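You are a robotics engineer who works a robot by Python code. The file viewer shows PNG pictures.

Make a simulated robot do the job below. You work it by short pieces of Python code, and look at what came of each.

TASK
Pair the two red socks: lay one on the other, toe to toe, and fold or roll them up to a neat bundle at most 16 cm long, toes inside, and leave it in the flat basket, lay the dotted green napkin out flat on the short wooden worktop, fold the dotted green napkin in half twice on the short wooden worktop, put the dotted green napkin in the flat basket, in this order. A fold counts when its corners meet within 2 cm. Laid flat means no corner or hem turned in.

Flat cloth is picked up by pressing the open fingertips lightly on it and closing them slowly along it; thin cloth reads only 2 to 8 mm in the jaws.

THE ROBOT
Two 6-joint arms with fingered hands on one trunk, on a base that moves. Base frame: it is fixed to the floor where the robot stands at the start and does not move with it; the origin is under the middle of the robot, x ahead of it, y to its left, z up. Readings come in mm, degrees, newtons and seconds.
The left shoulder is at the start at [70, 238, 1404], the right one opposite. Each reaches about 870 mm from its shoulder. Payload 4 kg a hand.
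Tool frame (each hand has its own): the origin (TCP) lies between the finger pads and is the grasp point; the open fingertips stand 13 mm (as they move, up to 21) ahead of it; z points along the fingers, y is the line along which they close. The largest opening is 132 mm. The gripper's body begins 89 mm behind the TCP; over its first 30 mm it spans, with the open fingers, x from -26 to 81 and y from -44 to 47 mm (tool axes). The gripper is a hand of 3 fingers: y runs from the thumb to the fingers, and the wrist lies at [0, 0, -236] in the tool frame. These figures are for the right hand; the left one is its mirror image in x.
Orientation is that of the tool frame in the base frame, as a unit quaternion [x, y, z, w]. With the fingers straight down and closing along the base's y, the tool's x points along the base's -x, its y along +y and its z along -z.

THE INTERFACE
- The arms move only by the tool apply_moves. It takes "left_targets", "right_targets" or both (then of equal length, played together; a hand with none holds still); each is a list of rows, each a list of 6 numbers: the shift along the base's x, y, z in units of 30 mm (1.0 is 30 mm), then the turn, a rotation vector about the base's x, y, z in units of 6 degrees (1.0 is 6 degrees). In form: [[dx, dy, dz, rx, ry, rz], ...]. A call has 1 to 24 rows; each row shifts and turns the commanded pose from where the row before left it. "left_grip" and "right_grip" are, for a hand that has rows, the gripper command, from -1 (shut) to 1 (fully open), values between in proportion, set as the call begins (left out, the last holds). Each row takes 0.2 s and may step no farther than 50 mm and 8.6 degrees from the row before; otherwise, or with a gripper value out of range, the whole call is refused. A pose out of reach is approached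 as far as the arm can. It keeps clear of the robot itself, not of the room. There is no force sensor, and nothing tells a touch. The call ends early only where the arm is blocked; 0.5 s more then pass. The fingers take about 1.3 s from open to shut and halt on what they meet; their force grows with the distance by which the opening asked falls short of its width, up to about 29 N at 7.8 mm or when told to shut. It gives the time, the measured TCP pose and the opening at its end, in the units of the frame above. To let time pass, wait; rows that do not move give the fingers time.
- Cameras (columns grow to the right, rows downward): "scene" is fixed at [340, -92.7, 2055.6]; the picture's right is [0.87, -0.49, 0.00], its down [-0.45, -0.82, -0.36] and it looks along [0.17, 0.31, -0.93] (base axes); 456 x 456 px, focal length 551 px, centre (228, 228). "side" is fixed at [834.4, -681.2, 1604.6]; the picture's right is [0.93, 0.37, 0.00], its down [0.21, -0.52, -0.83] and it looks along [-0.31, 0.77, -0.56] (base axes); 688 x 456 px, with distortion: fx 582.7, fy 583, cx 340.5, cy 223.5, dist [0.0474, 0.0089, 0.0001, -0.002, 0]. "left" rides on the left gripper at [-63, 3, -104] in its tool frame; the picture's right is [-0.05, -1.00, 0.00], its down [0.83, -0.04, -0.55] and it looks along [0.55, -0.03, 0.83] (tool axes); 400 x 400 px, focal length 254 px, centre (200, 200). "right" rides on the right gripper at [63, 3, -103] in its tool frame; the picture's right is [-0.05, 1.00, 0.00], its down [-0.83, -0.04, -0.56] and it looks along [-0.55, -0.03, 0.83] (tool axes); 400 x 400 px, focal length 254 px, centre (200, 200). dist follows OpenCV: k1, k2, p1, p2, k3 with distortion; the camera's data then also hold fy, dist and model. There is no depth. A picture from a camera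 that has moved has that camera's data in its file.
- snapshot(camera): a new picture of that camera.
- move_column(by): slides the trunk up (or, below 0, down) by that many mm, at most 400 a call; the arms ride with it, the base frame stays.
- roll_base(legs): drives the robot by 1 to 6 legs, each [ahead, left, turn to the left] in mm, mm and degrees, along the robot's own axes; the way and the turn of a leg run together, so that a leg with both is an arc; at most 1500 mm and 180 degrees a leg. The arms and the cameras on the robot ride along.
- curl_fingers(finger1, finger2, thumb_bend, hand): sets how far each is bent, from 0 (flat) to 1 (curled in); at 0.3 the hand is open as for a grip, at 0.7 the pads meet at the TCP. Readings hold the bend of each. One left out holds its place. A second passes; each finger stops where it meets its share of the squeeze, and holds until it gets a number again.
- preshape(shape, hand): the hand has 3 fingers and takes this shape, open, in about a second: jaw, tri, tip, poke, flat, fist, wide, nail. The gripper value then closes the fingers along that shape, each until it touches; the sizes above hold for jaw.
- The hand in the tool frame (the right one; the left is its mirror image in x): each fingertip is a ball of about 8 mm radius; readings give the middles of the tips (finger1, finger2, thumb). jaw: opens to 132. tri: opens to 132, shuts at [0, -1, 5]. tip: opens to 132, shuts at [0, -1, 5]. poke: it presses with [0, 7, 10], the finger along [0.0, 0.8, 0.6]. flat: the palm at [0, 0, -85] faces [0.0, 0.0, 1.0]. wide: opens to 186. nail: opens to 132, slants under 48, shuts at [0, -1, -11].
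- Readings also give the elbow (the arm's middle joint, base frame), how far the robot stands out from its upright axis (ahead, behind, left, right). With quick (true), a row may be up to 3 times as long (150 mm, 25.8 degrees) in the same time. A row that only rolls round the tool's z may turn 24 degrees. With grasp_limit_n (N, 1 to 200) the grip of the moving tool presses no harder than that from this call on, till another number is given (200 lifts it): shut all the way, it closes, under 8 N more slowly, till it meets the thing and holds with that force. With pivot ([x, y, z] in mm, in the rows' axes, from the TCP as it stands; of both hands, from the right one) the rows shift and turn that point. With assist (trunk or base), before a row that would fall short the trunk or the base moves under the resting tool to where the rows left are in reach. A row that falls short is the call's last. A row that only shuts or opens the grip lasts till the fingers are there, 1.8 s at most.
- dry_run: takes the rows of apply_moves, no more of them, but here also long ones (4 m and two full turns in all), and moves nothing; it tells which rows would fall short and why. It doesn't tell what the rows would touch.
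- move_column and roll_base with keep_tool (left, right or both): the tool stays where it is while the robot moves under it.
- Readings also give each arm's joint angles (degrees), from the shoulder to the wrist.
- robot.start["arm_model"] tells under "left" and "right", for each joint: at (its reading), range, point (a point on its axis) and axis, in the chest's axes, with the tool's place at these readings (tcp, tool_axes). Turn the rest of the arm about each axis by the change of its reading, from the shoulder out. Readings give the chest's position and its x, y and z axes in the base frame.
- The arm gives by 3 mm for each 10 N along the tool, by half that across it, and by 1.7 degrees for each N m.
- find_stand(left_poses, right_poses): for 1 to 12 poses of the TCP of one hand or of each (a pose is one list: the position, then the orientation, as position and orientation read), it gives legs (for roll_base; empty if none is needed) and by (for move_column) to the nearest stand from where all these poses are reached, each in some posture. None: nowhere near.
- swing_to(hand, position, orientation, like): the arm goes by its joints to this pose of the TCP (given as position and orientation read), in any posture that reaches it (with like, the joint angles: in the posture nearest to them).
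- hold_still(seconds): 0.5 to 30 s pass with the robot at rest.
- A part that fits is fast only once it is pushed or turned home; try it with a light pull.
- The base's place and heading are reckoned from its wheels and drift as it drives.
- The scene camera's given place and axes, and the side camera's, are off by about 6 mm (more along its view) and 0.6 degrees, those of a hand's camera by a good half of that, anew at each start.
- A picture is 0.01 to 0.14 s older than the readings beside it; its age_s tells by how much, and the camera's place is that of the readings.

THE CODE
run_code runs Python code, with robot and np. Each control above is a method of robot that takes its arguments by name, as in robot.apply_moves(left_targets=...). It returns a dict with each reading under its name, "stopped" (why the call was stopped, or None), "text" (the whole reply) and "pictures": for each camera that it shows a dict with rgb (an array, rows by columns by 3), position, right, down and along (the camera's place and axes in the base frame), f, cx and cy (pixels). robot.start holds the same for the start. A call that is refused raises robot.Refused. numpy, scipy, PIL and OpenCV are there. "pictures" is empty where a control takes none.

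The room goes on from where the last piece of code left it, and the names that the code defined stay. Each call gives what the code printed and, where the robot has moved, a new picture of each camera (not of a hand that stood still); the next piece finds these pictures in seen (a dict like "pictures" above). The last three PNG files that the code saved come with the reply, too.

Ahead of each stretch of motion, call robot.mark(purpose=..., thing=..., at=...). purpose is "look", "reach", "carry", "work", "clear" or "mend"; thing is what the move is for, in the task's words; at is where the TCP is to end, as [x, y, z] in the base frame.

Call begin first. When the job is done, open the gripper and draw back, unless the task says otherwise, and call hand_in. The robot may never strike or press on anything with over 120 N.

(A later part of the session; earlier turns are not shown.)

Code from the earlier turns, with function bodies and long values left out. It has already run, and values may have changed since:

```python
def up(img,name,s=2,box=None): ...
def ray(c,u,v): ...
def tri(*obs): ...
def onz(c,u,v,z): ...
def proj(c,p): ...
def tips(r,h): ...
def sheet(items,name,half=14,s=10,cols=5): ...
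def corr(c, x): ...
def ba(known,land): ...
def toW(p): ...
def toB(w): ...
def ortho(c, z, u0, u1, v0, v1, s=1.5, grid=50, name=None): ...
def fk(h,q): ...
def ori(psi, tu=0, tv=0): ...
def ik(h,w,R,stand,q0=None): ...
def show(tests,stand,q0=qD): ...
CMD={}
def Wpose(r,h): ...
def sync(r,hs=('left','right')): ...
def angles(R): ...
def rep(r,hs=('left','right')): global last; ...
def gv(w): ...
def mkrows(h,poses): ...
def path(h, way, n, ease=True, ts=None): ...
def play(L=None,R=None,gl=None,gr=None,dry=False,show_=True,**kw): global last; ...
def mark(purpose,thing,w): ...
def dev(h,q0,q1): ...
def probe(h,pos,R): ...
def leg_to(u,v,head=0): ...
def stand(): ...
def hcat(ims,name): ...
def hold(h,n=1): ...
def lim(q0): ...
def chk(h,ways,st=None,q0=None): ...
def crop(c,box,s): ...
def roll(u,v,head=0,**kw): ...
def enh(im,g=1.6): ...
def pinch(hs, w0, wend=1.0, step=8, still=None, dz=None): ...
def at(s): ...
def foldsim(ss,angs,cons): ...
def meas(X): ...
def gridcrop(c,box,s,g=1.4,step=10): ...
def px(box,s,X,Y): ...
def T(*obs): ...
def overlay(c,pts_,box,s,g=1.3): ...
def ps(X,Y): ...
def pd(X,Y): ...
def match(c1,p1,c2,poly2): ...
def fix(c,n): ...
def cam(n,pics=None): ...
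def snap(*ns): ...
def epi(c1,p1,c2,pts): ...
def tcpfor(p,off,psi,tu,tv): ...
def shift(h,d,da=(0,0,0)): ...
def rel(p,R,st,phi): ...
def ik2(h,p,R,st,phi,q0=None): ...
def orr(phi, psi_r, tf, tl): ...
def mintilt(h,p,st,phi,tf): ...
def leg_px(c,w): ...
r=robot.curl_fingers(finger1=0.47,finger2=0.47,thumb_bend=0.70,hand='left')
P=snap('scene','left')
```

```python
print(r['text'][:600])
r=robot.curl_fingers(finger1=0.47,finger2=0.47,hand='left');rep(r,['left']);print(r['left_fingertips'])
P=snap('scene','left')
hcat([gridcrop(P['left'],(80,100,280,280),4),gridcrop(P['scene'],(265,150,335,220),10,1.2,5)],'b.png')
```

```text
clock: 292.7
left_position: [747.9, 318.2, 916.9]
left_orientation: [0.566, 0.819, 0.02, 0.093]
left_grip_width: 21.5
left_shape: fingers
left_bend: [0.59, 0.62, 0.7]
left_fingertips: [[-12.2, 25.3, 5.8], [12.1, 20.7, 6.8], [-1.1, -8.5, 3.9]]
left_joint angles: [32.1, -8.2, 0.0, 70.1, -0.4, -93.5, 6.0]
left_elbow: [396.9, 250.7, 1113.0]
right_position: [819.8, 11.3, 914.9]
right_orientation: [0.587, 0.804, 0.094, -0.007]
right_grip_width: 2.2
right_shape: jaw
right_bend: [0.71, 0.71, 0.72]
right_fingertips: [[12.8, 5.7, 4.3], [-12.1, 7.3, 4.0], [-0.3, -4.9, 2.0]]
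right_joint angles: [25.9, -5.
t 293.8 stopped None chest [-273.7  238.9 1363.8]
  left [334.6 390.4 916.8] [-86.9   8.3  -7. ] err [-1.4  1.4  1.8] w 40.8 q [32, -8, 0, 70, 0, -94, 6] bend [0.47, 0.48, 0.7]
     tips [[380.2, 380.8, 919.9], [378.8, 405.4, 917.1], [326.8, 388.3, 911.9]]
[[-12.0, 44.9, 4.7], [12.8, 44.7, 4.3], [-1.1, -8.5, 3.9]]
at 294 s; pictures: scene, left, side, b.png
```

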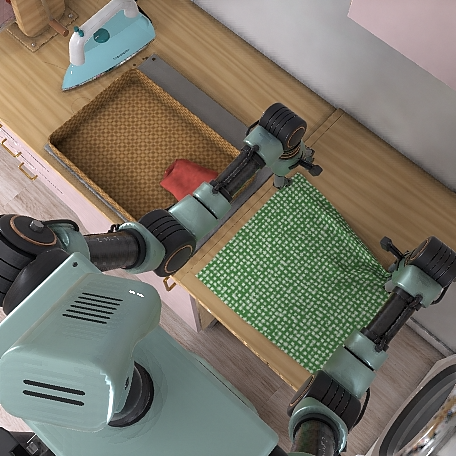

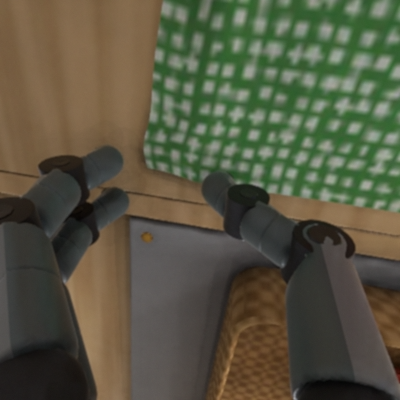

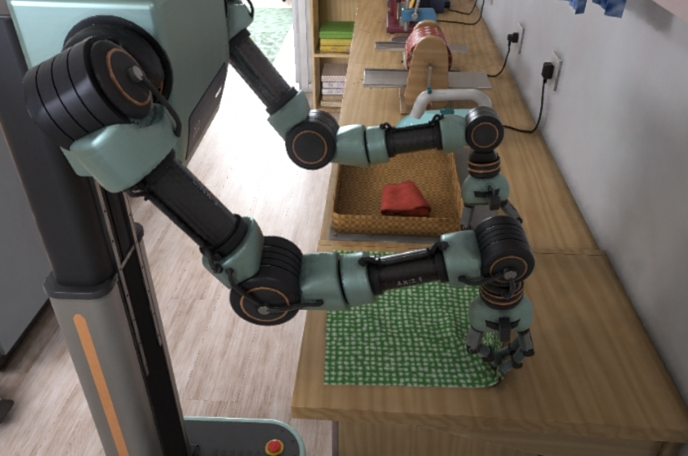

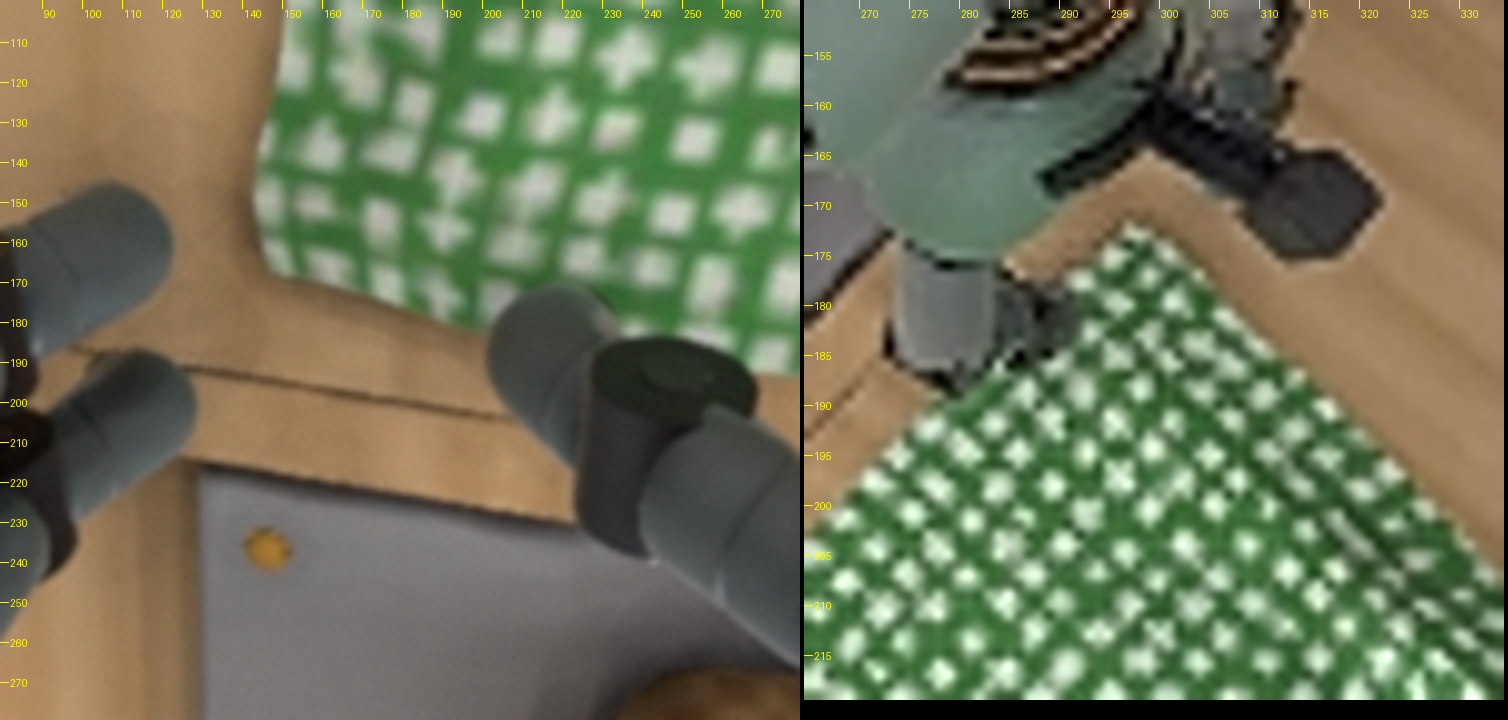

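```python
k=toW(onz(P['left'],147,168,876));print(k,toW(onz(P['left'],150,110,875)),toW(onz(P['left'],220,186,875)))
th=(k[0]-47,k[1]-15,879.3)
w=tcpfor(th,[-0.5,-8.8,3.9],-87,4,-2);w=(w[0]+1.5,w[1]-.5)+w[2:];print(w)
mark('reach','dotted green napkin',w)
r=play(path('left',[(w[0],w[1],w[2]+12,-87,4,-2),w],5),None)
r=robot.curl_fingers(finger1=0.66,finger2=0.66,hand='left');rep(r,['left'])
P=snap('left')
hcat([gridcrop(P['left'],(100,100,300,280),5)],'b.png')
```

```text
[375.5 398.5 876. ] [374.8 361.9 875. ] [326.1 403.5 875. ]
(338.4, 384.1, 883.8, -87, 4, -2)
t 295.1 stopped None chest [-274.6  237.7 1365.9]
  left [336.1 384.9 886.6] [-86.9   4.1  -2.3] err [-2.3  0.8  2.8] w 40.2 q [36, -10, 0, 58, -6, -90, 8] bend [0.47, 0.47, 0.7]
     tips [[383.0, 375.0, 885.5], [381.4, 399.2, 884.1], [327.8, 384.2, 882.4]]
t 296.4 stopped None chest [-274.4  237.7 1365.9]
  left [336.3 384.8 886.6] [-86.9   4.1  -2.3] err [-2.1  0.7  2.8] w 16.7 q [36, -10, 0, 58, -6, -90, 8] bend [0.62, 0.61, 0.7]
     tips [[359.1, 373.9, 882.3], [357.8, 397.6, 881.1], [328.0, 384.1, 882.4]]
at 296 s; pictures: scene, left, side, b.png
```

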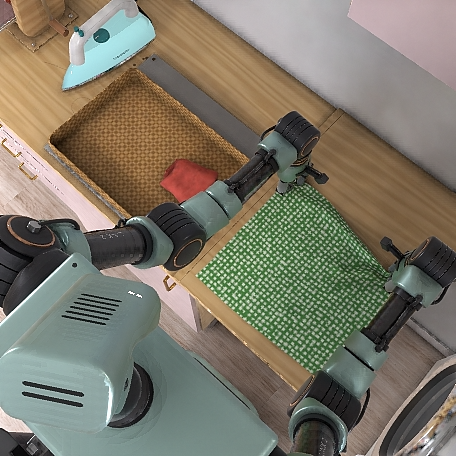

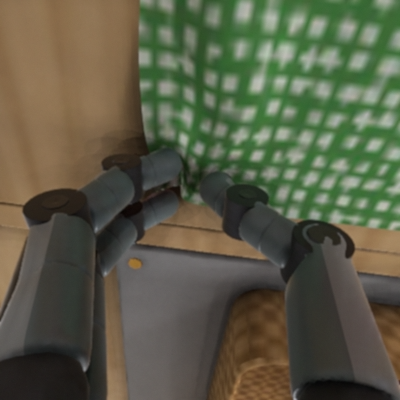

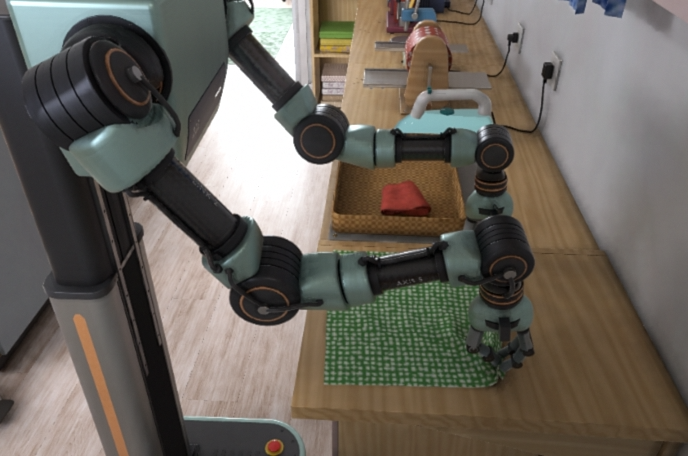

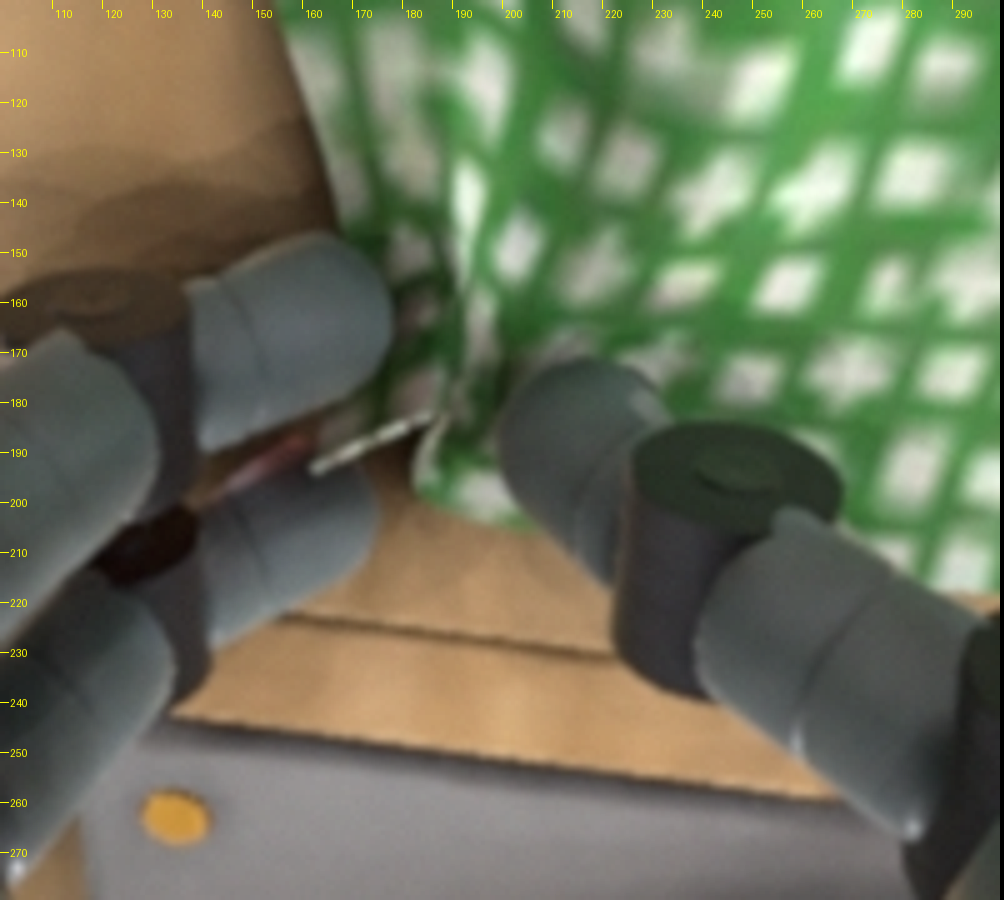

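```python
r=robot.curl_fingers(finger1=0.72,finger2=0.72,hand='left');rep(r,['left'])
P=snap('left')
hcat([gridcrop(P['left'],(100,100,300,280),5)],'b.png')
```

```text
t 297.7 stopped None chest [-274.2  237.8 1365.9]
  left [336.4 384.8 886.5] [-86.9   4.1  -2.3] err [-2.   0.7  2.7] w 2.7 q [36, -10, 0, 58, -6, -90, 8] bend [0.72, 0.72, 0.7]
     tips [[342.4, 373.2, 884.6], [340.4, 397.3, 883.8], [328.6, 384.8, 882.5]]
at 298 s; pictures: scene, left, side, b.png
```

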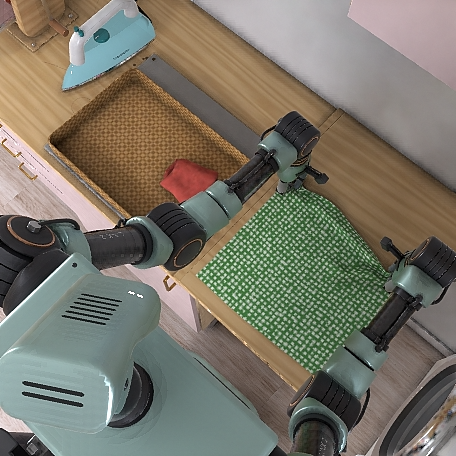

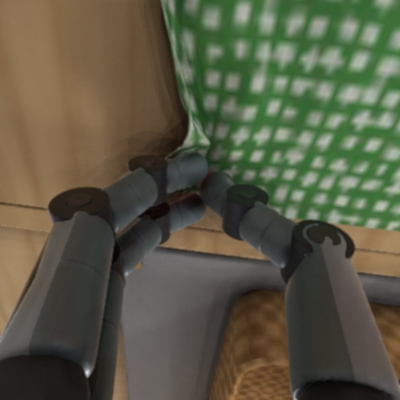

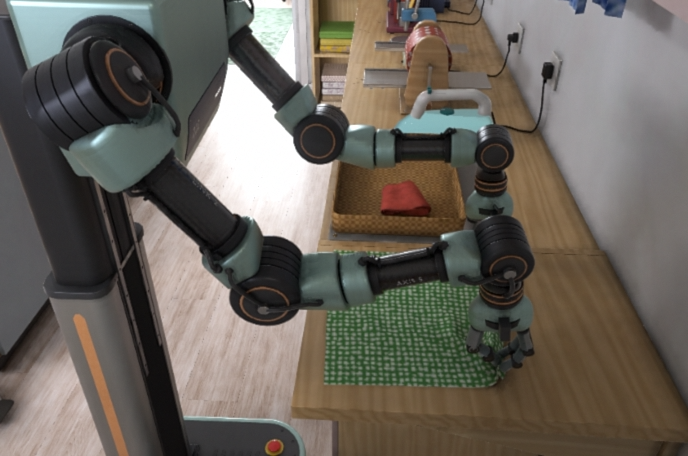

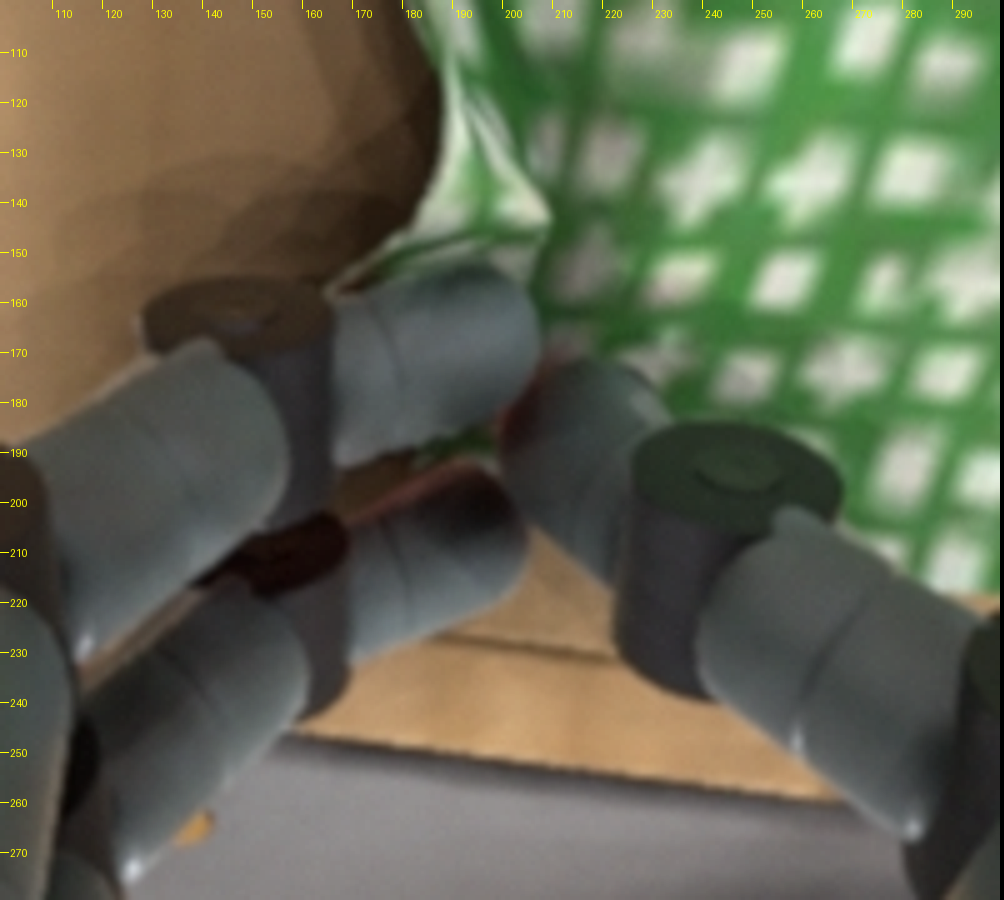

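```python
mark('mend','dotted green napkin',(340,378,906))
r=play(path('left',[(339,384,898,-88,3,-2),(340,379,908,-90,1,-2)],4),None,gl=46,grasp_limit_n=200)
P=snap('scene','left')
hcat([gridcrop(P['left'],(80,60,320,260),4),gridcrop(P['scene'],(265,150,335,220),10,1.2,5)],'b.png')
```

```text
t 299.0 stopped None chest [-272.9  237.5 1364.3]
  left [339.6 381.3 907.1] [-89.9   1.   -2.1] err [-0.4  2.3 -0.9] w 44.8 q [40, -10, 0, 55, -6, -94, 5] bend [0.56, 0.56, 0.56]
     tips [[370.5, 369.0, 902.8], [370.6, 393.3, 901.5], [307.5, 380.8, 902.2]]
at 299 s; pictures: scene, left, side, b.png
```

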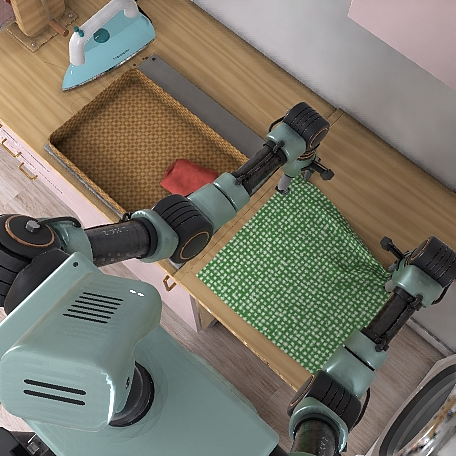

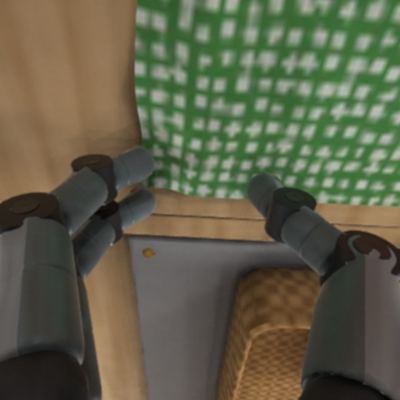

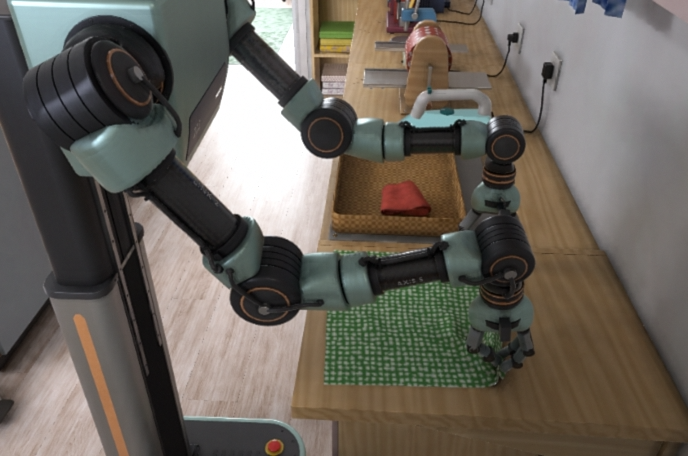

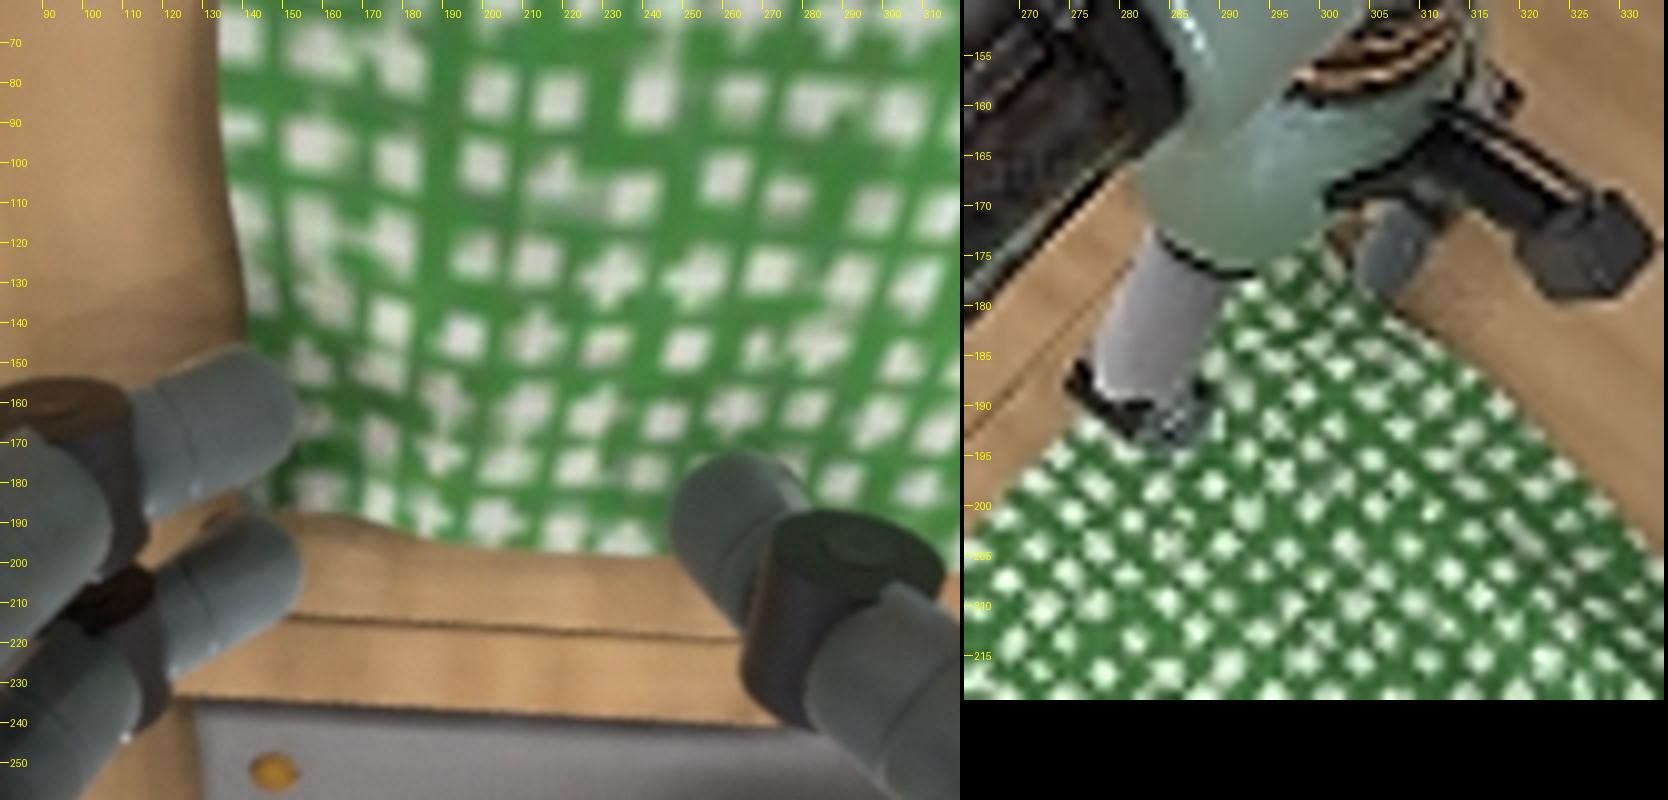

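```python
print(toW(onz(P['left'],141,150,876)),toW(onz(P['left'],150,187,876)),toW(onz(P['left'],220,198,875)))
mark('reach','dotted green napkin',(335,378,885))
r=play(path('left',[(335,378,895,-90,-0.5,-2),(335,378,884.8,-90,-1,-2)],4),None)
r=pinch(['left'],46,18,step=7,still={'left':-0.6},dz={'left':-1})
P=snap('left')
hcat([gridcrop(P['left'],(80,60,320,260),4)],'b.png')
```

```text
[374.  373.3 876. ] [369.9 397.5 876. ] [325.  403.5 875. ]
t 300.3 stopped None chest [-274.6  237.2 1365.4]
  left [333.  377.9 887. ] [-89.8  -0.4  -2. ] err [-2.  -0.1  2.2] w 44.8 q [41, -10, 0, 50, -6, -92, 6] bend [0.56, 0.56, 0.56]
     tips [[363.8, 365.7, 881.9], [363.4, 389.9, 881.8], [300.7, 377.4, 882.8]]
39.0 [(38.0, 887.4)]
32.0 [(29.5, 886.8)]
25.0 [(23.8, 886.2)]
18.0 [(16.7, 885.6)]
t 303.1 stopped None chest [-274.   237.3 1366. ]
  left [324.4 377.7 885.6] [-89.8  -0.6  -2. ] err [-2.2 -0.3  1.8] w 16.7 q [38, -11, 0, 54, -6, -93, 6] bend [0.7, 0.71, 0.67]
     tips [[334.9, 365.7, 883.8], [332.2, 390.1, 883.5], [317.5, 377.6, 887.4]]
at 303 s; pictures: scene, left, side, b.png
```

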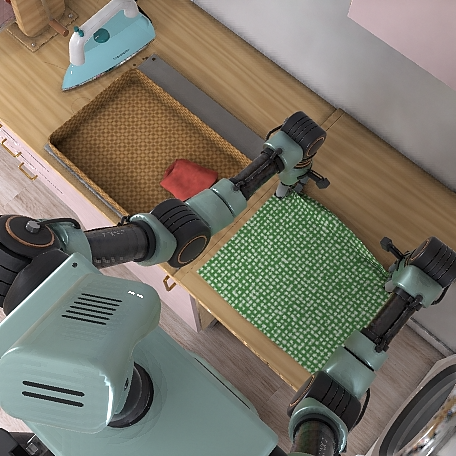

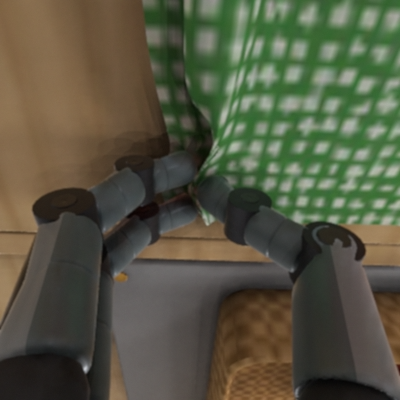

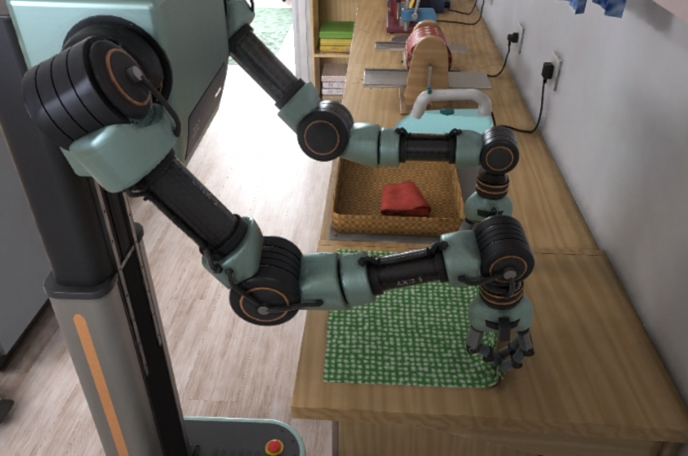

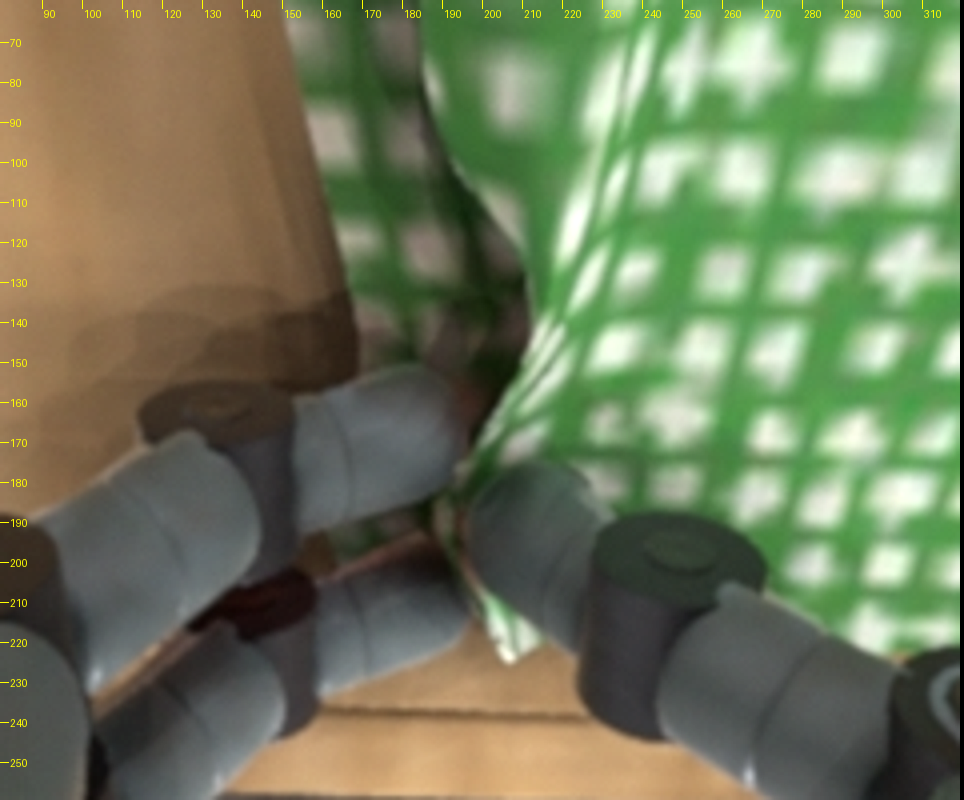

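```python
r=pinch(['left'],18,1,step=9,still={'left':0},dz={'left':1})
r=play(hold('left',2),None,gl=0,grasp_limit_n=14)
mark('work','dotted green napkin',(285,73,945))
r=play(path('left',[(322,379,896,-90,2,-4),(305,380,917,-90,8,-10),(280,381,945,-90,12,-15)],7),path('right',[(308,75,919,-90,9,8),(285,74,945,-90,12,11)],7))
P=snap('scene','side','left','right')
hcat([gridcrop(P['left'],(100,100,300,280),4),gridcrop(P['right'],(100,100,300,280),4)],'b.png')
ortho(P['scene'],873,-30,480,-30,480,1.6,name='c.png')
```

```text
9.5 [(7.7, 885.5)]
1.0 [(5.8, 886.6)]
t 305.9 stopped None chest [-274.   237.1 1366. ]
  left [325.5 379.5 886.6] [-89.9  -0.8  -2. ] err [-1.1  1.5  1.8] w 5.8 q [39, -10, 0, 54, -6, -93, 6] bend [0.7, 0.72, 0.69]
     tips [[333.8, 367.7, 883.1], [330.1, 391.1, 884.2], [319.3, 379.8, 884.4]]
t 306.8 stopped None chest [-274.2  237.1 1366. ]
  left [325.  379.7 886.6] [-89.8  -0.8  -2. ] err [-1.6  1.7  1.8] w 4.9 q [39, -10, 0, 54, -6, -93, 6] bend [0.71, 0.72, 0.69]
     tips [[333.3, 367.9, 883.1], [329.8, 391.4, 882.8], [317.1, 379.3, 884.6]]
t 308.8 stopped None chest [-274.1  237.5 1365.9]
  left [279.4 381.6 943.8] [-89.9  12.1 -15.1] err [-0.6  0.6 -1.2] w 2.6 q [20, -7, 0, 93, 8, -100, 3] bend [0.74, 0.72, 0.71]
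     tips [[279.9, 370.2, 945.1], [285.1, 392.3, 938.6], [274.6, 381.4, 941.2]]
  right [285.4  74.7 944.7] [-89.9  12.1  10.7] err [ 0.4  0.7 -0.3] w 2.2 q [20, -4, 0, 94, 6, -101, 4] bend [0.71, 0.71, 0.72]
     tips [[291.6, 88.0, 944.1], [293.7, 63.4, 940.2], [281.1, 74.8, 941.7]]
at 309 s; pictures: scene, right, left, side, b.png, c.png
```

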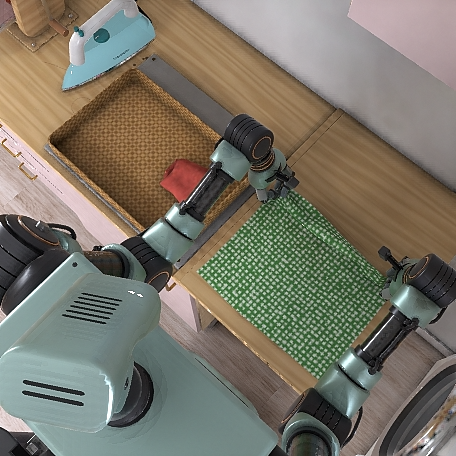

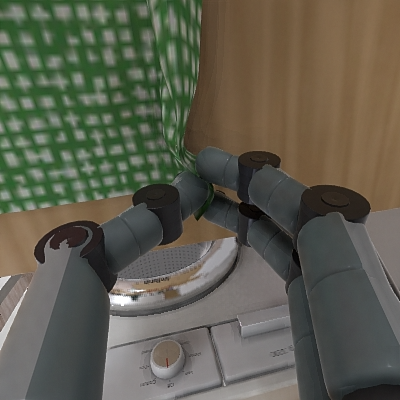

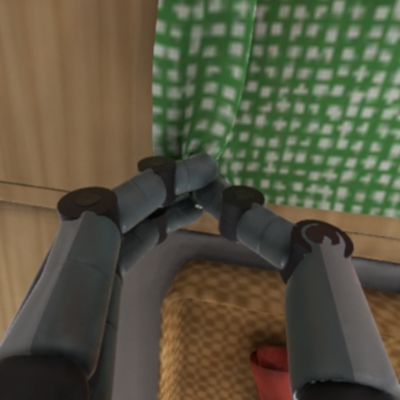

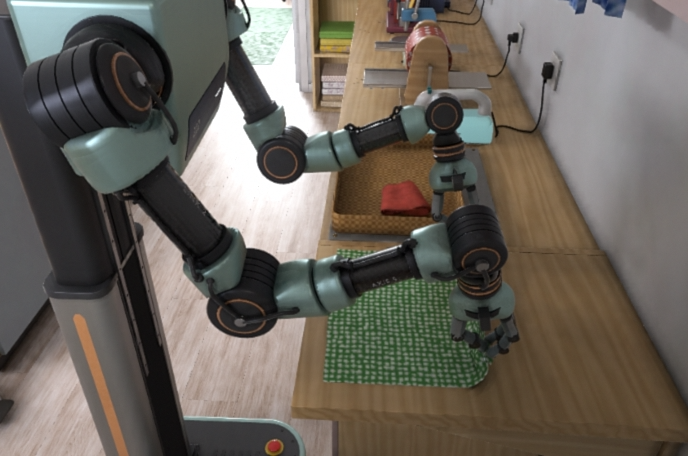

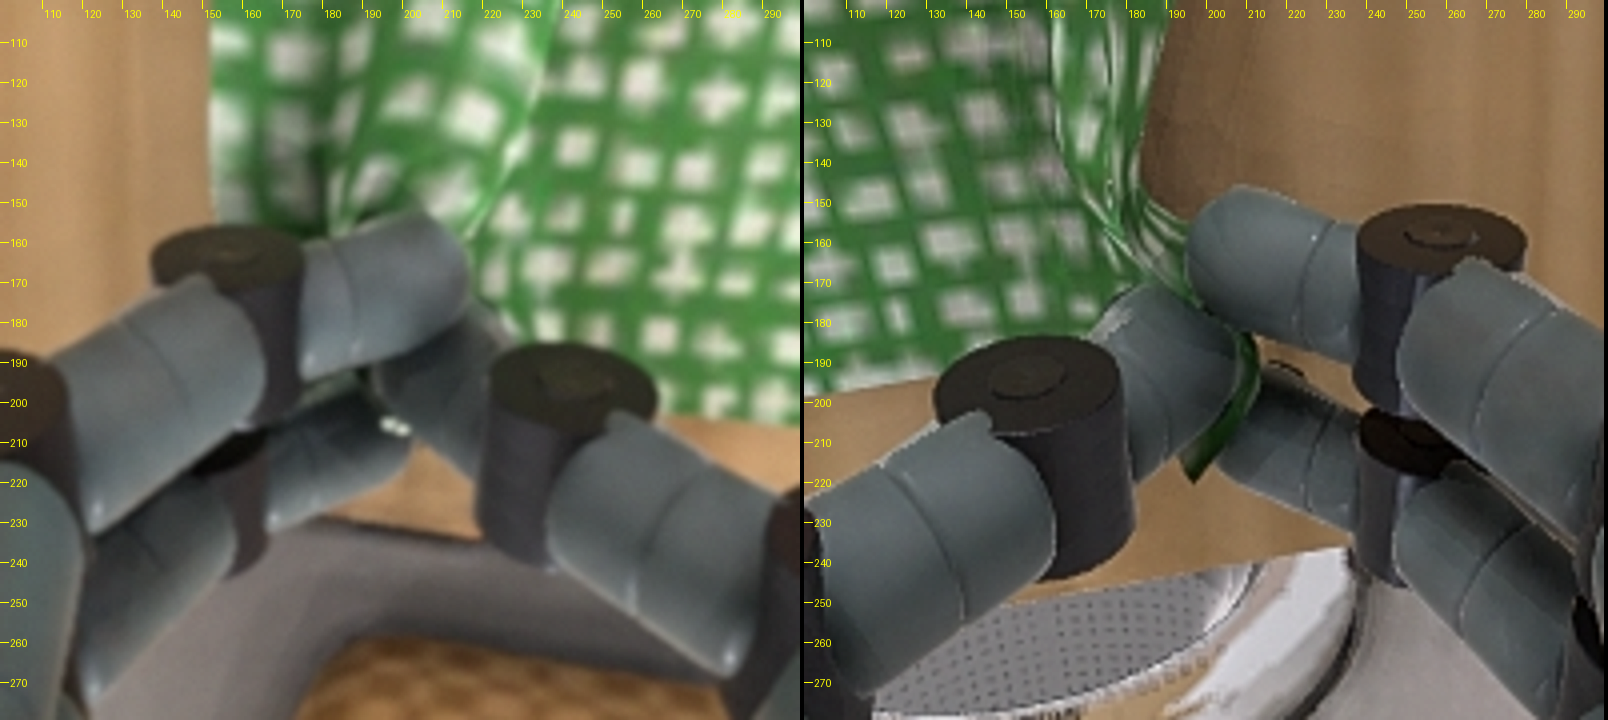

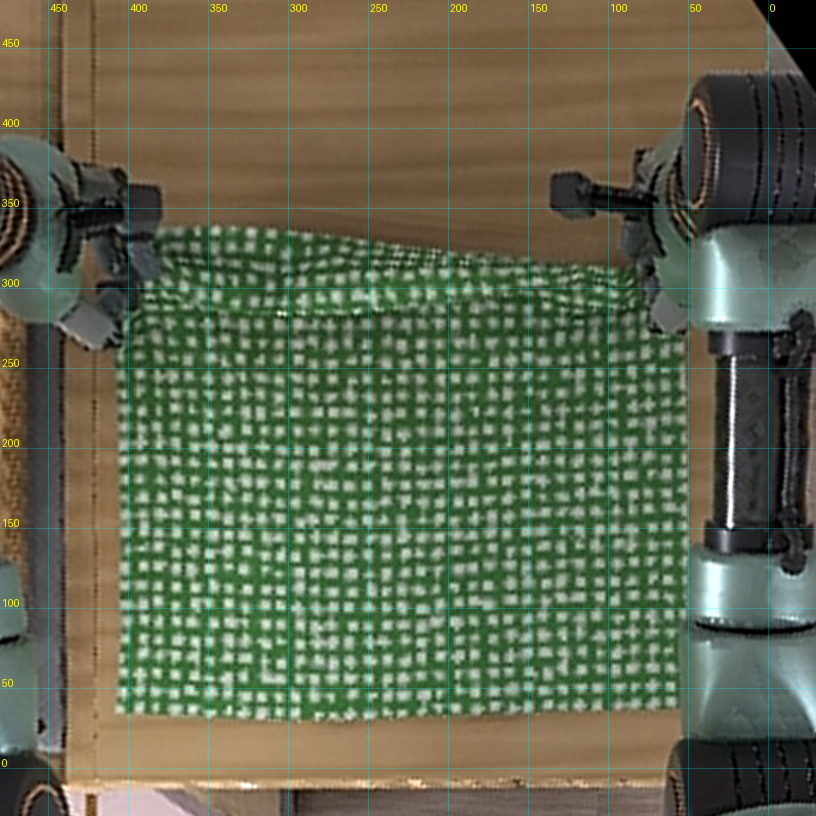

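```python
La=path('left',[(245,382,982,-90,17,-19),(200,383,1000,-90,22,-20),(146,384,987,-90,24,-20),(106,384,952,-90,25,-20),(88,384,923,-90,25,-20)],18)
Ra=path('right',[(246,74,987,-90,17,14),(198,73,1007,-90,22,16),(142,73,992,-90,24,16),(100,72.5,955,-90,25,16),(81,72.5,924,-90,25,16)],18)
t=play(La,Ra,dry=True)
if 'every row' in t['text']:
    mark('work','dotted green napkin',(70,72.5,902))
    r=play(La,Ra)
    P=snap('scene','side','left','right')
    hcat([gridcrop(P['left'],(80,60,340,280),3),gridcrop(P['right'],(60,60,320,280),3)],'b.png')
    ortho(P['scene'],873,-30,300,-30,480,2,name='c.png')
    enh(crop(P['side'],(290,230,470,410),6),1.3).save('a.png')
```

```text
every row is in reach
left fingertips at the last pose, as now bent (base frame): [[518.0, 227.0, 926.0], [516.0, 250.0, 919.0], [510.0, 236.0, 920.0]]
right fingertips at the last pose, as now bent (base frame): [[603.0, -48.0, 926.0], [612.0, -69.0, 920.0], [597.0, -62.0, 920.0]]
t 313.5 stopped None chest [-277.3  236.3 1365.8]
  left [ 85.8 385.  923.3] [-90.   25.3 -20. ] err [-2.2  1.   0.3] w 2.6 q [-26, -7, 0, 132, 16, -82, -4] bend [0.74, 0.72, 0.71]
     tips [[86.2, 373.8, 925.7], [92.5, 395.3, 918.6], [81.8, 384.5, 919.7]]
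  right [ 77.4  72.  923.4] [-89.8  25.1  15.8] err [-3.6 -0.5 -0.6] w 2.2 q [-29, -3, 0, 135, 14, -81, 0] bend [0.71, 0.71, 0.72]
     tips [[83.5, 85.1, 925.4], [86.4, 61.0, 919.8], [73.8, 72.5, 919.5]]
at 314 s; pictures: scene, right, left, side, b.png, c.png, a.png
```

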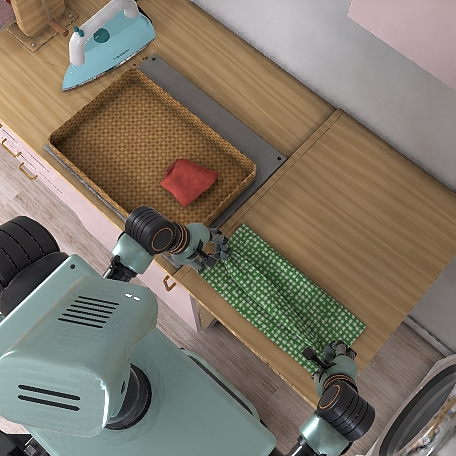

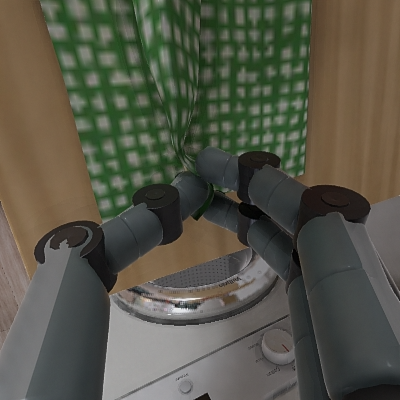

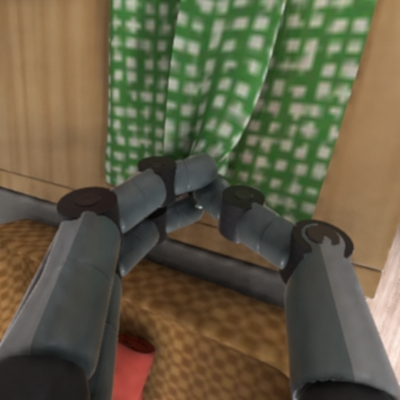

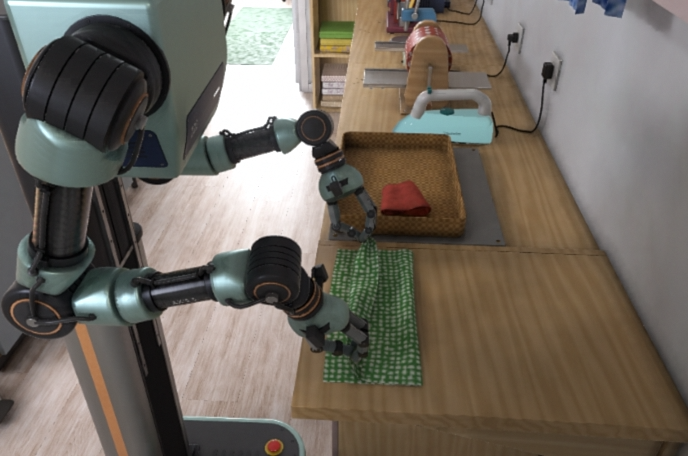

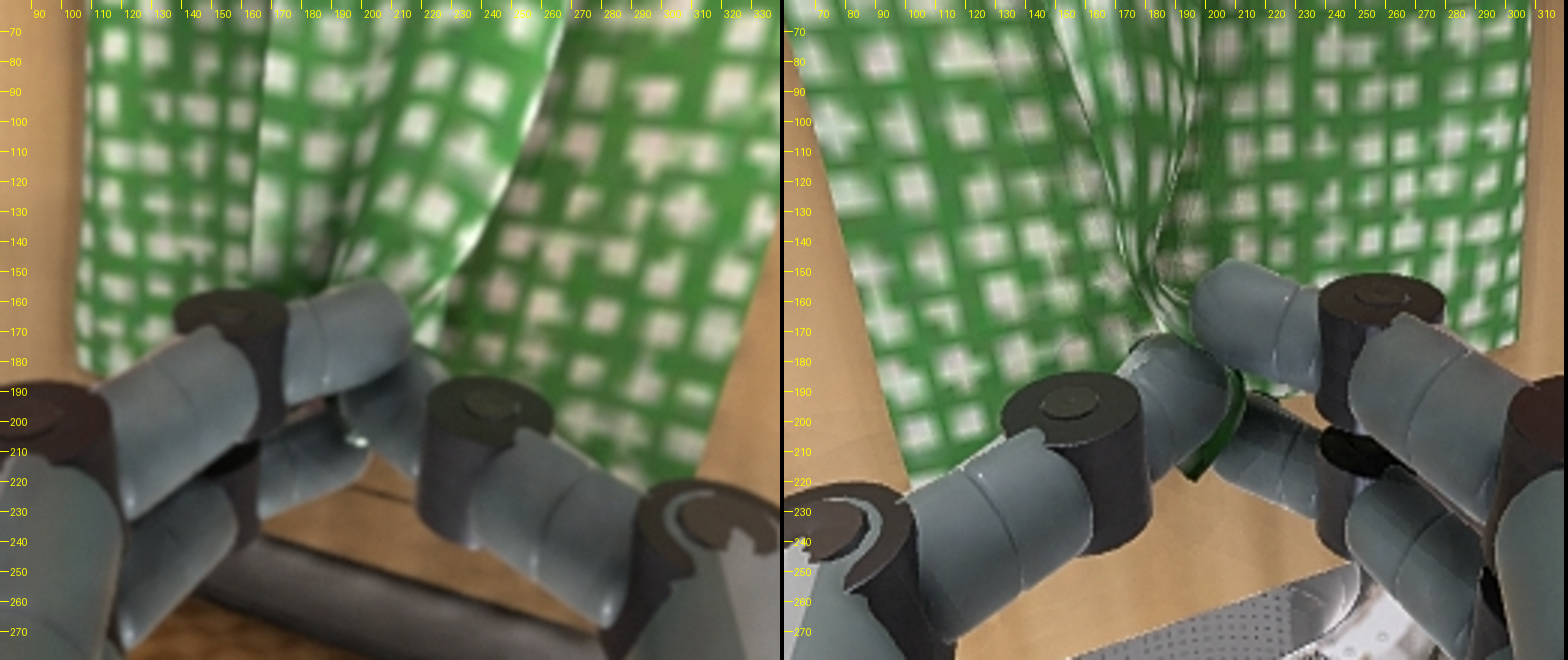

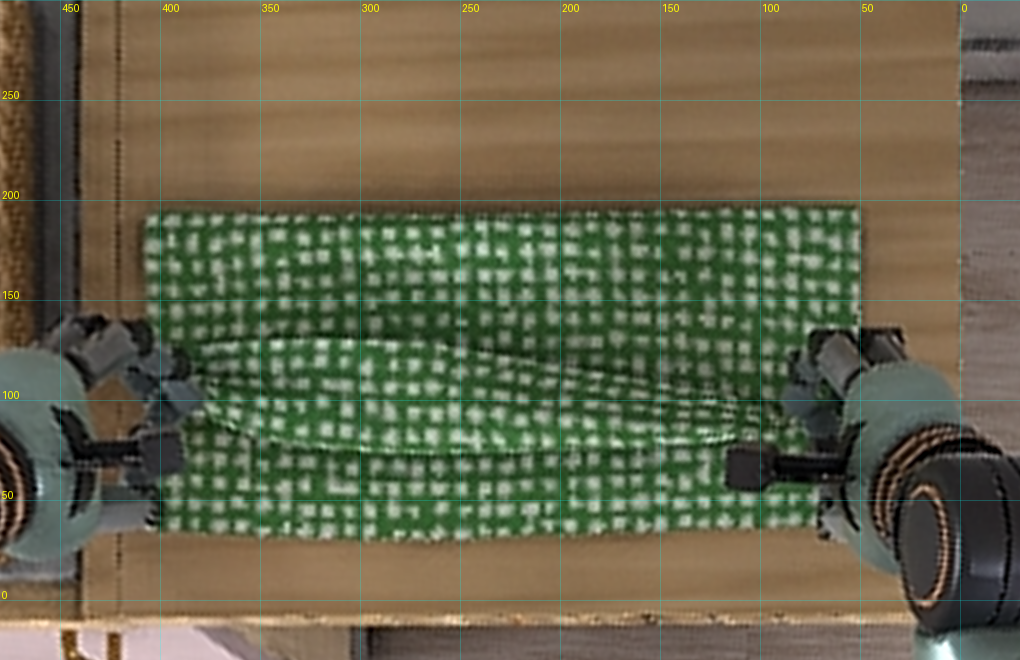

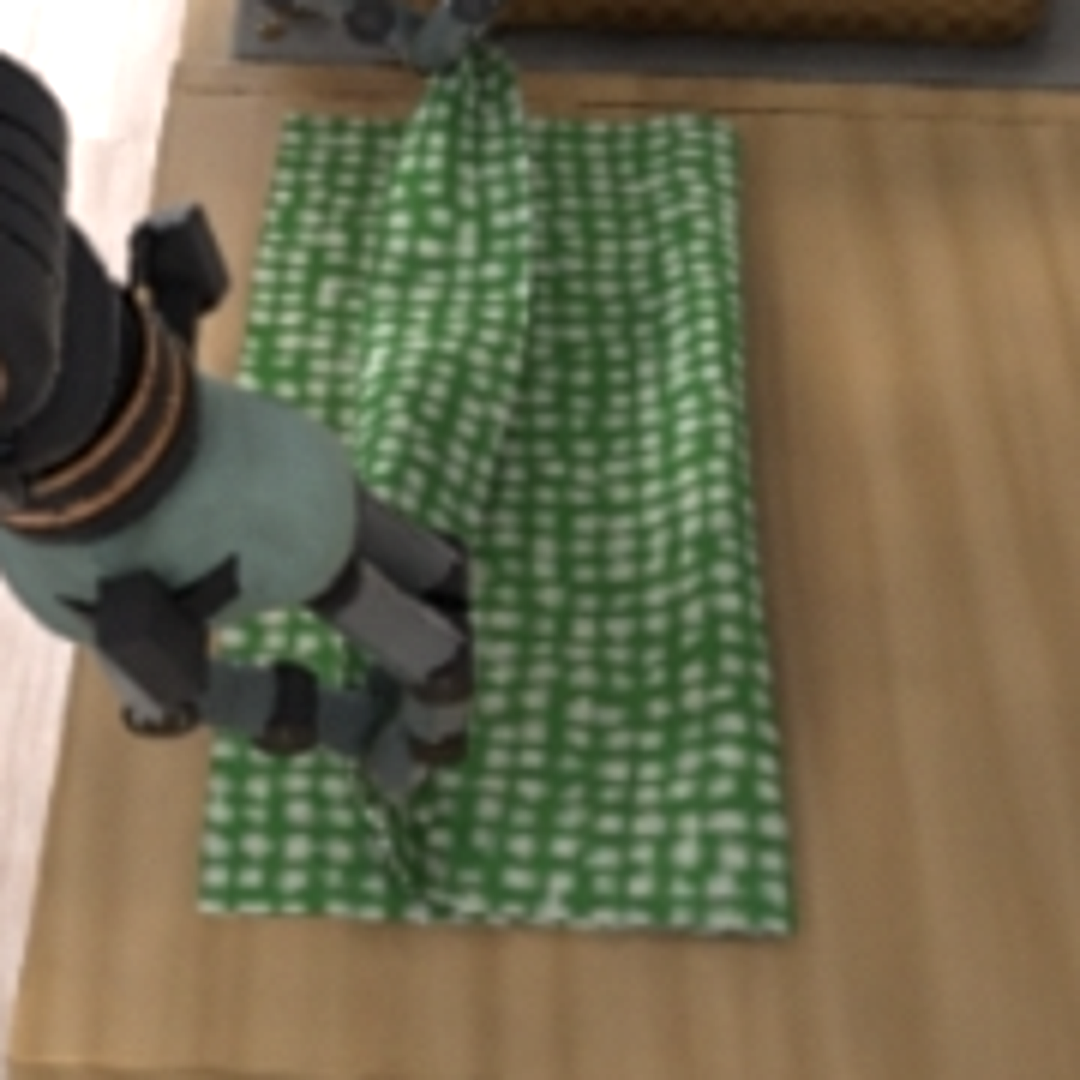

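```python
Lw=[(135,384,972,-90,24,-20),(195,384,995,-90,22,-20),(236,384,980,-90,19,-19)]
Rw=[(132,72.5,977,-90,24,16),(193,72.5,1002,-90,22,16),(236,72.5,988,-90,19,14)]
Lw2=[(200,384,974,-90,21,-20),(162,384,958,-90,23,-20),(130,384,932,-90,25,-20),(112,384,910,-90,25,-20),(103,384,900,-90,25,-20)]
Rw2=[(198,72.5,981,-90,21,15),(158,72.5,963,-90,23,16),(124,72.5,935,-90,25,16),(105,72.5,911,-90,25,16),(96,72.5,900,-90,25,16)]
La=path('left',Lw,10);Ra=path('right',Rw,10)
sv=dict(CMD);CMD['left']=La[-1];CMD['right']=Ra[-1]
Lb=path('left',Lw2,12);Rb=path('right',Rw2,12);CMD.update(sv)
t=play(La+Lb,Ra+Rb,dry=True)
if 'every row' in t['text']:
    mark('mend','dotted green napkin',(96,72.5,900))
    r=play(La+Lb,Ra+Rb)
    P=snap('scene','side','left','right')
    hcat([gridcrop(P['left'],(40,60,360,280),2.5),gridcrop(P['right'],(40,60,360,280),2.5)],'b.png')
    ortho(P['scene'],873,-30,300,-30,480,2,name='c.png')
    enh(crop(P['side'],(290,230,470,410),6),1.3).save('a.png')
```

```text
every row is in reach
left fingertips at the last pose, as now bent (base frame): [[532.0, 231.0, 903.0], [530.0, 254.0, 896.0], [524.0, 240.0, 896.0]]
right fingertips at the last pose, as now bent (base frame): [[617.0, -44.0, 902.0], [627.0, -65.0, 896.0], [611.0, -58.0, 896.0]]
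t 319.6 stopped None chest [-277.1  236.4 1365.9]
  left [102.5 384.1 900.5] [-90.1  25.4 -20.2] err [-0.5  0.1  0.5] w 2.6 q [-24, -6, 0, 126, 16, -78, -4] bend [0.74, 0.72, 0.71]
     tips [[102.9, 372.9, 902.9], [109.3, 394.4, 895.9], [98.5, 383.6, 896.9]]
  right [ 95.3  71.3 900.2] [-89.8  24.8  16.1] err [-0.7 -1.2  0.2] w 2.2 q [-26, -1, 0, 129, 15, -78, 0] bend [0.71, 0.71, 0.72]
     tips [[101.5, 84.5, 902.2], [104.4, 60.3, 896.5], [91.7, 71.8, 896.3]]
at 320 s; pictures: scene, right, left, side, b.png, c.png, a.png
```

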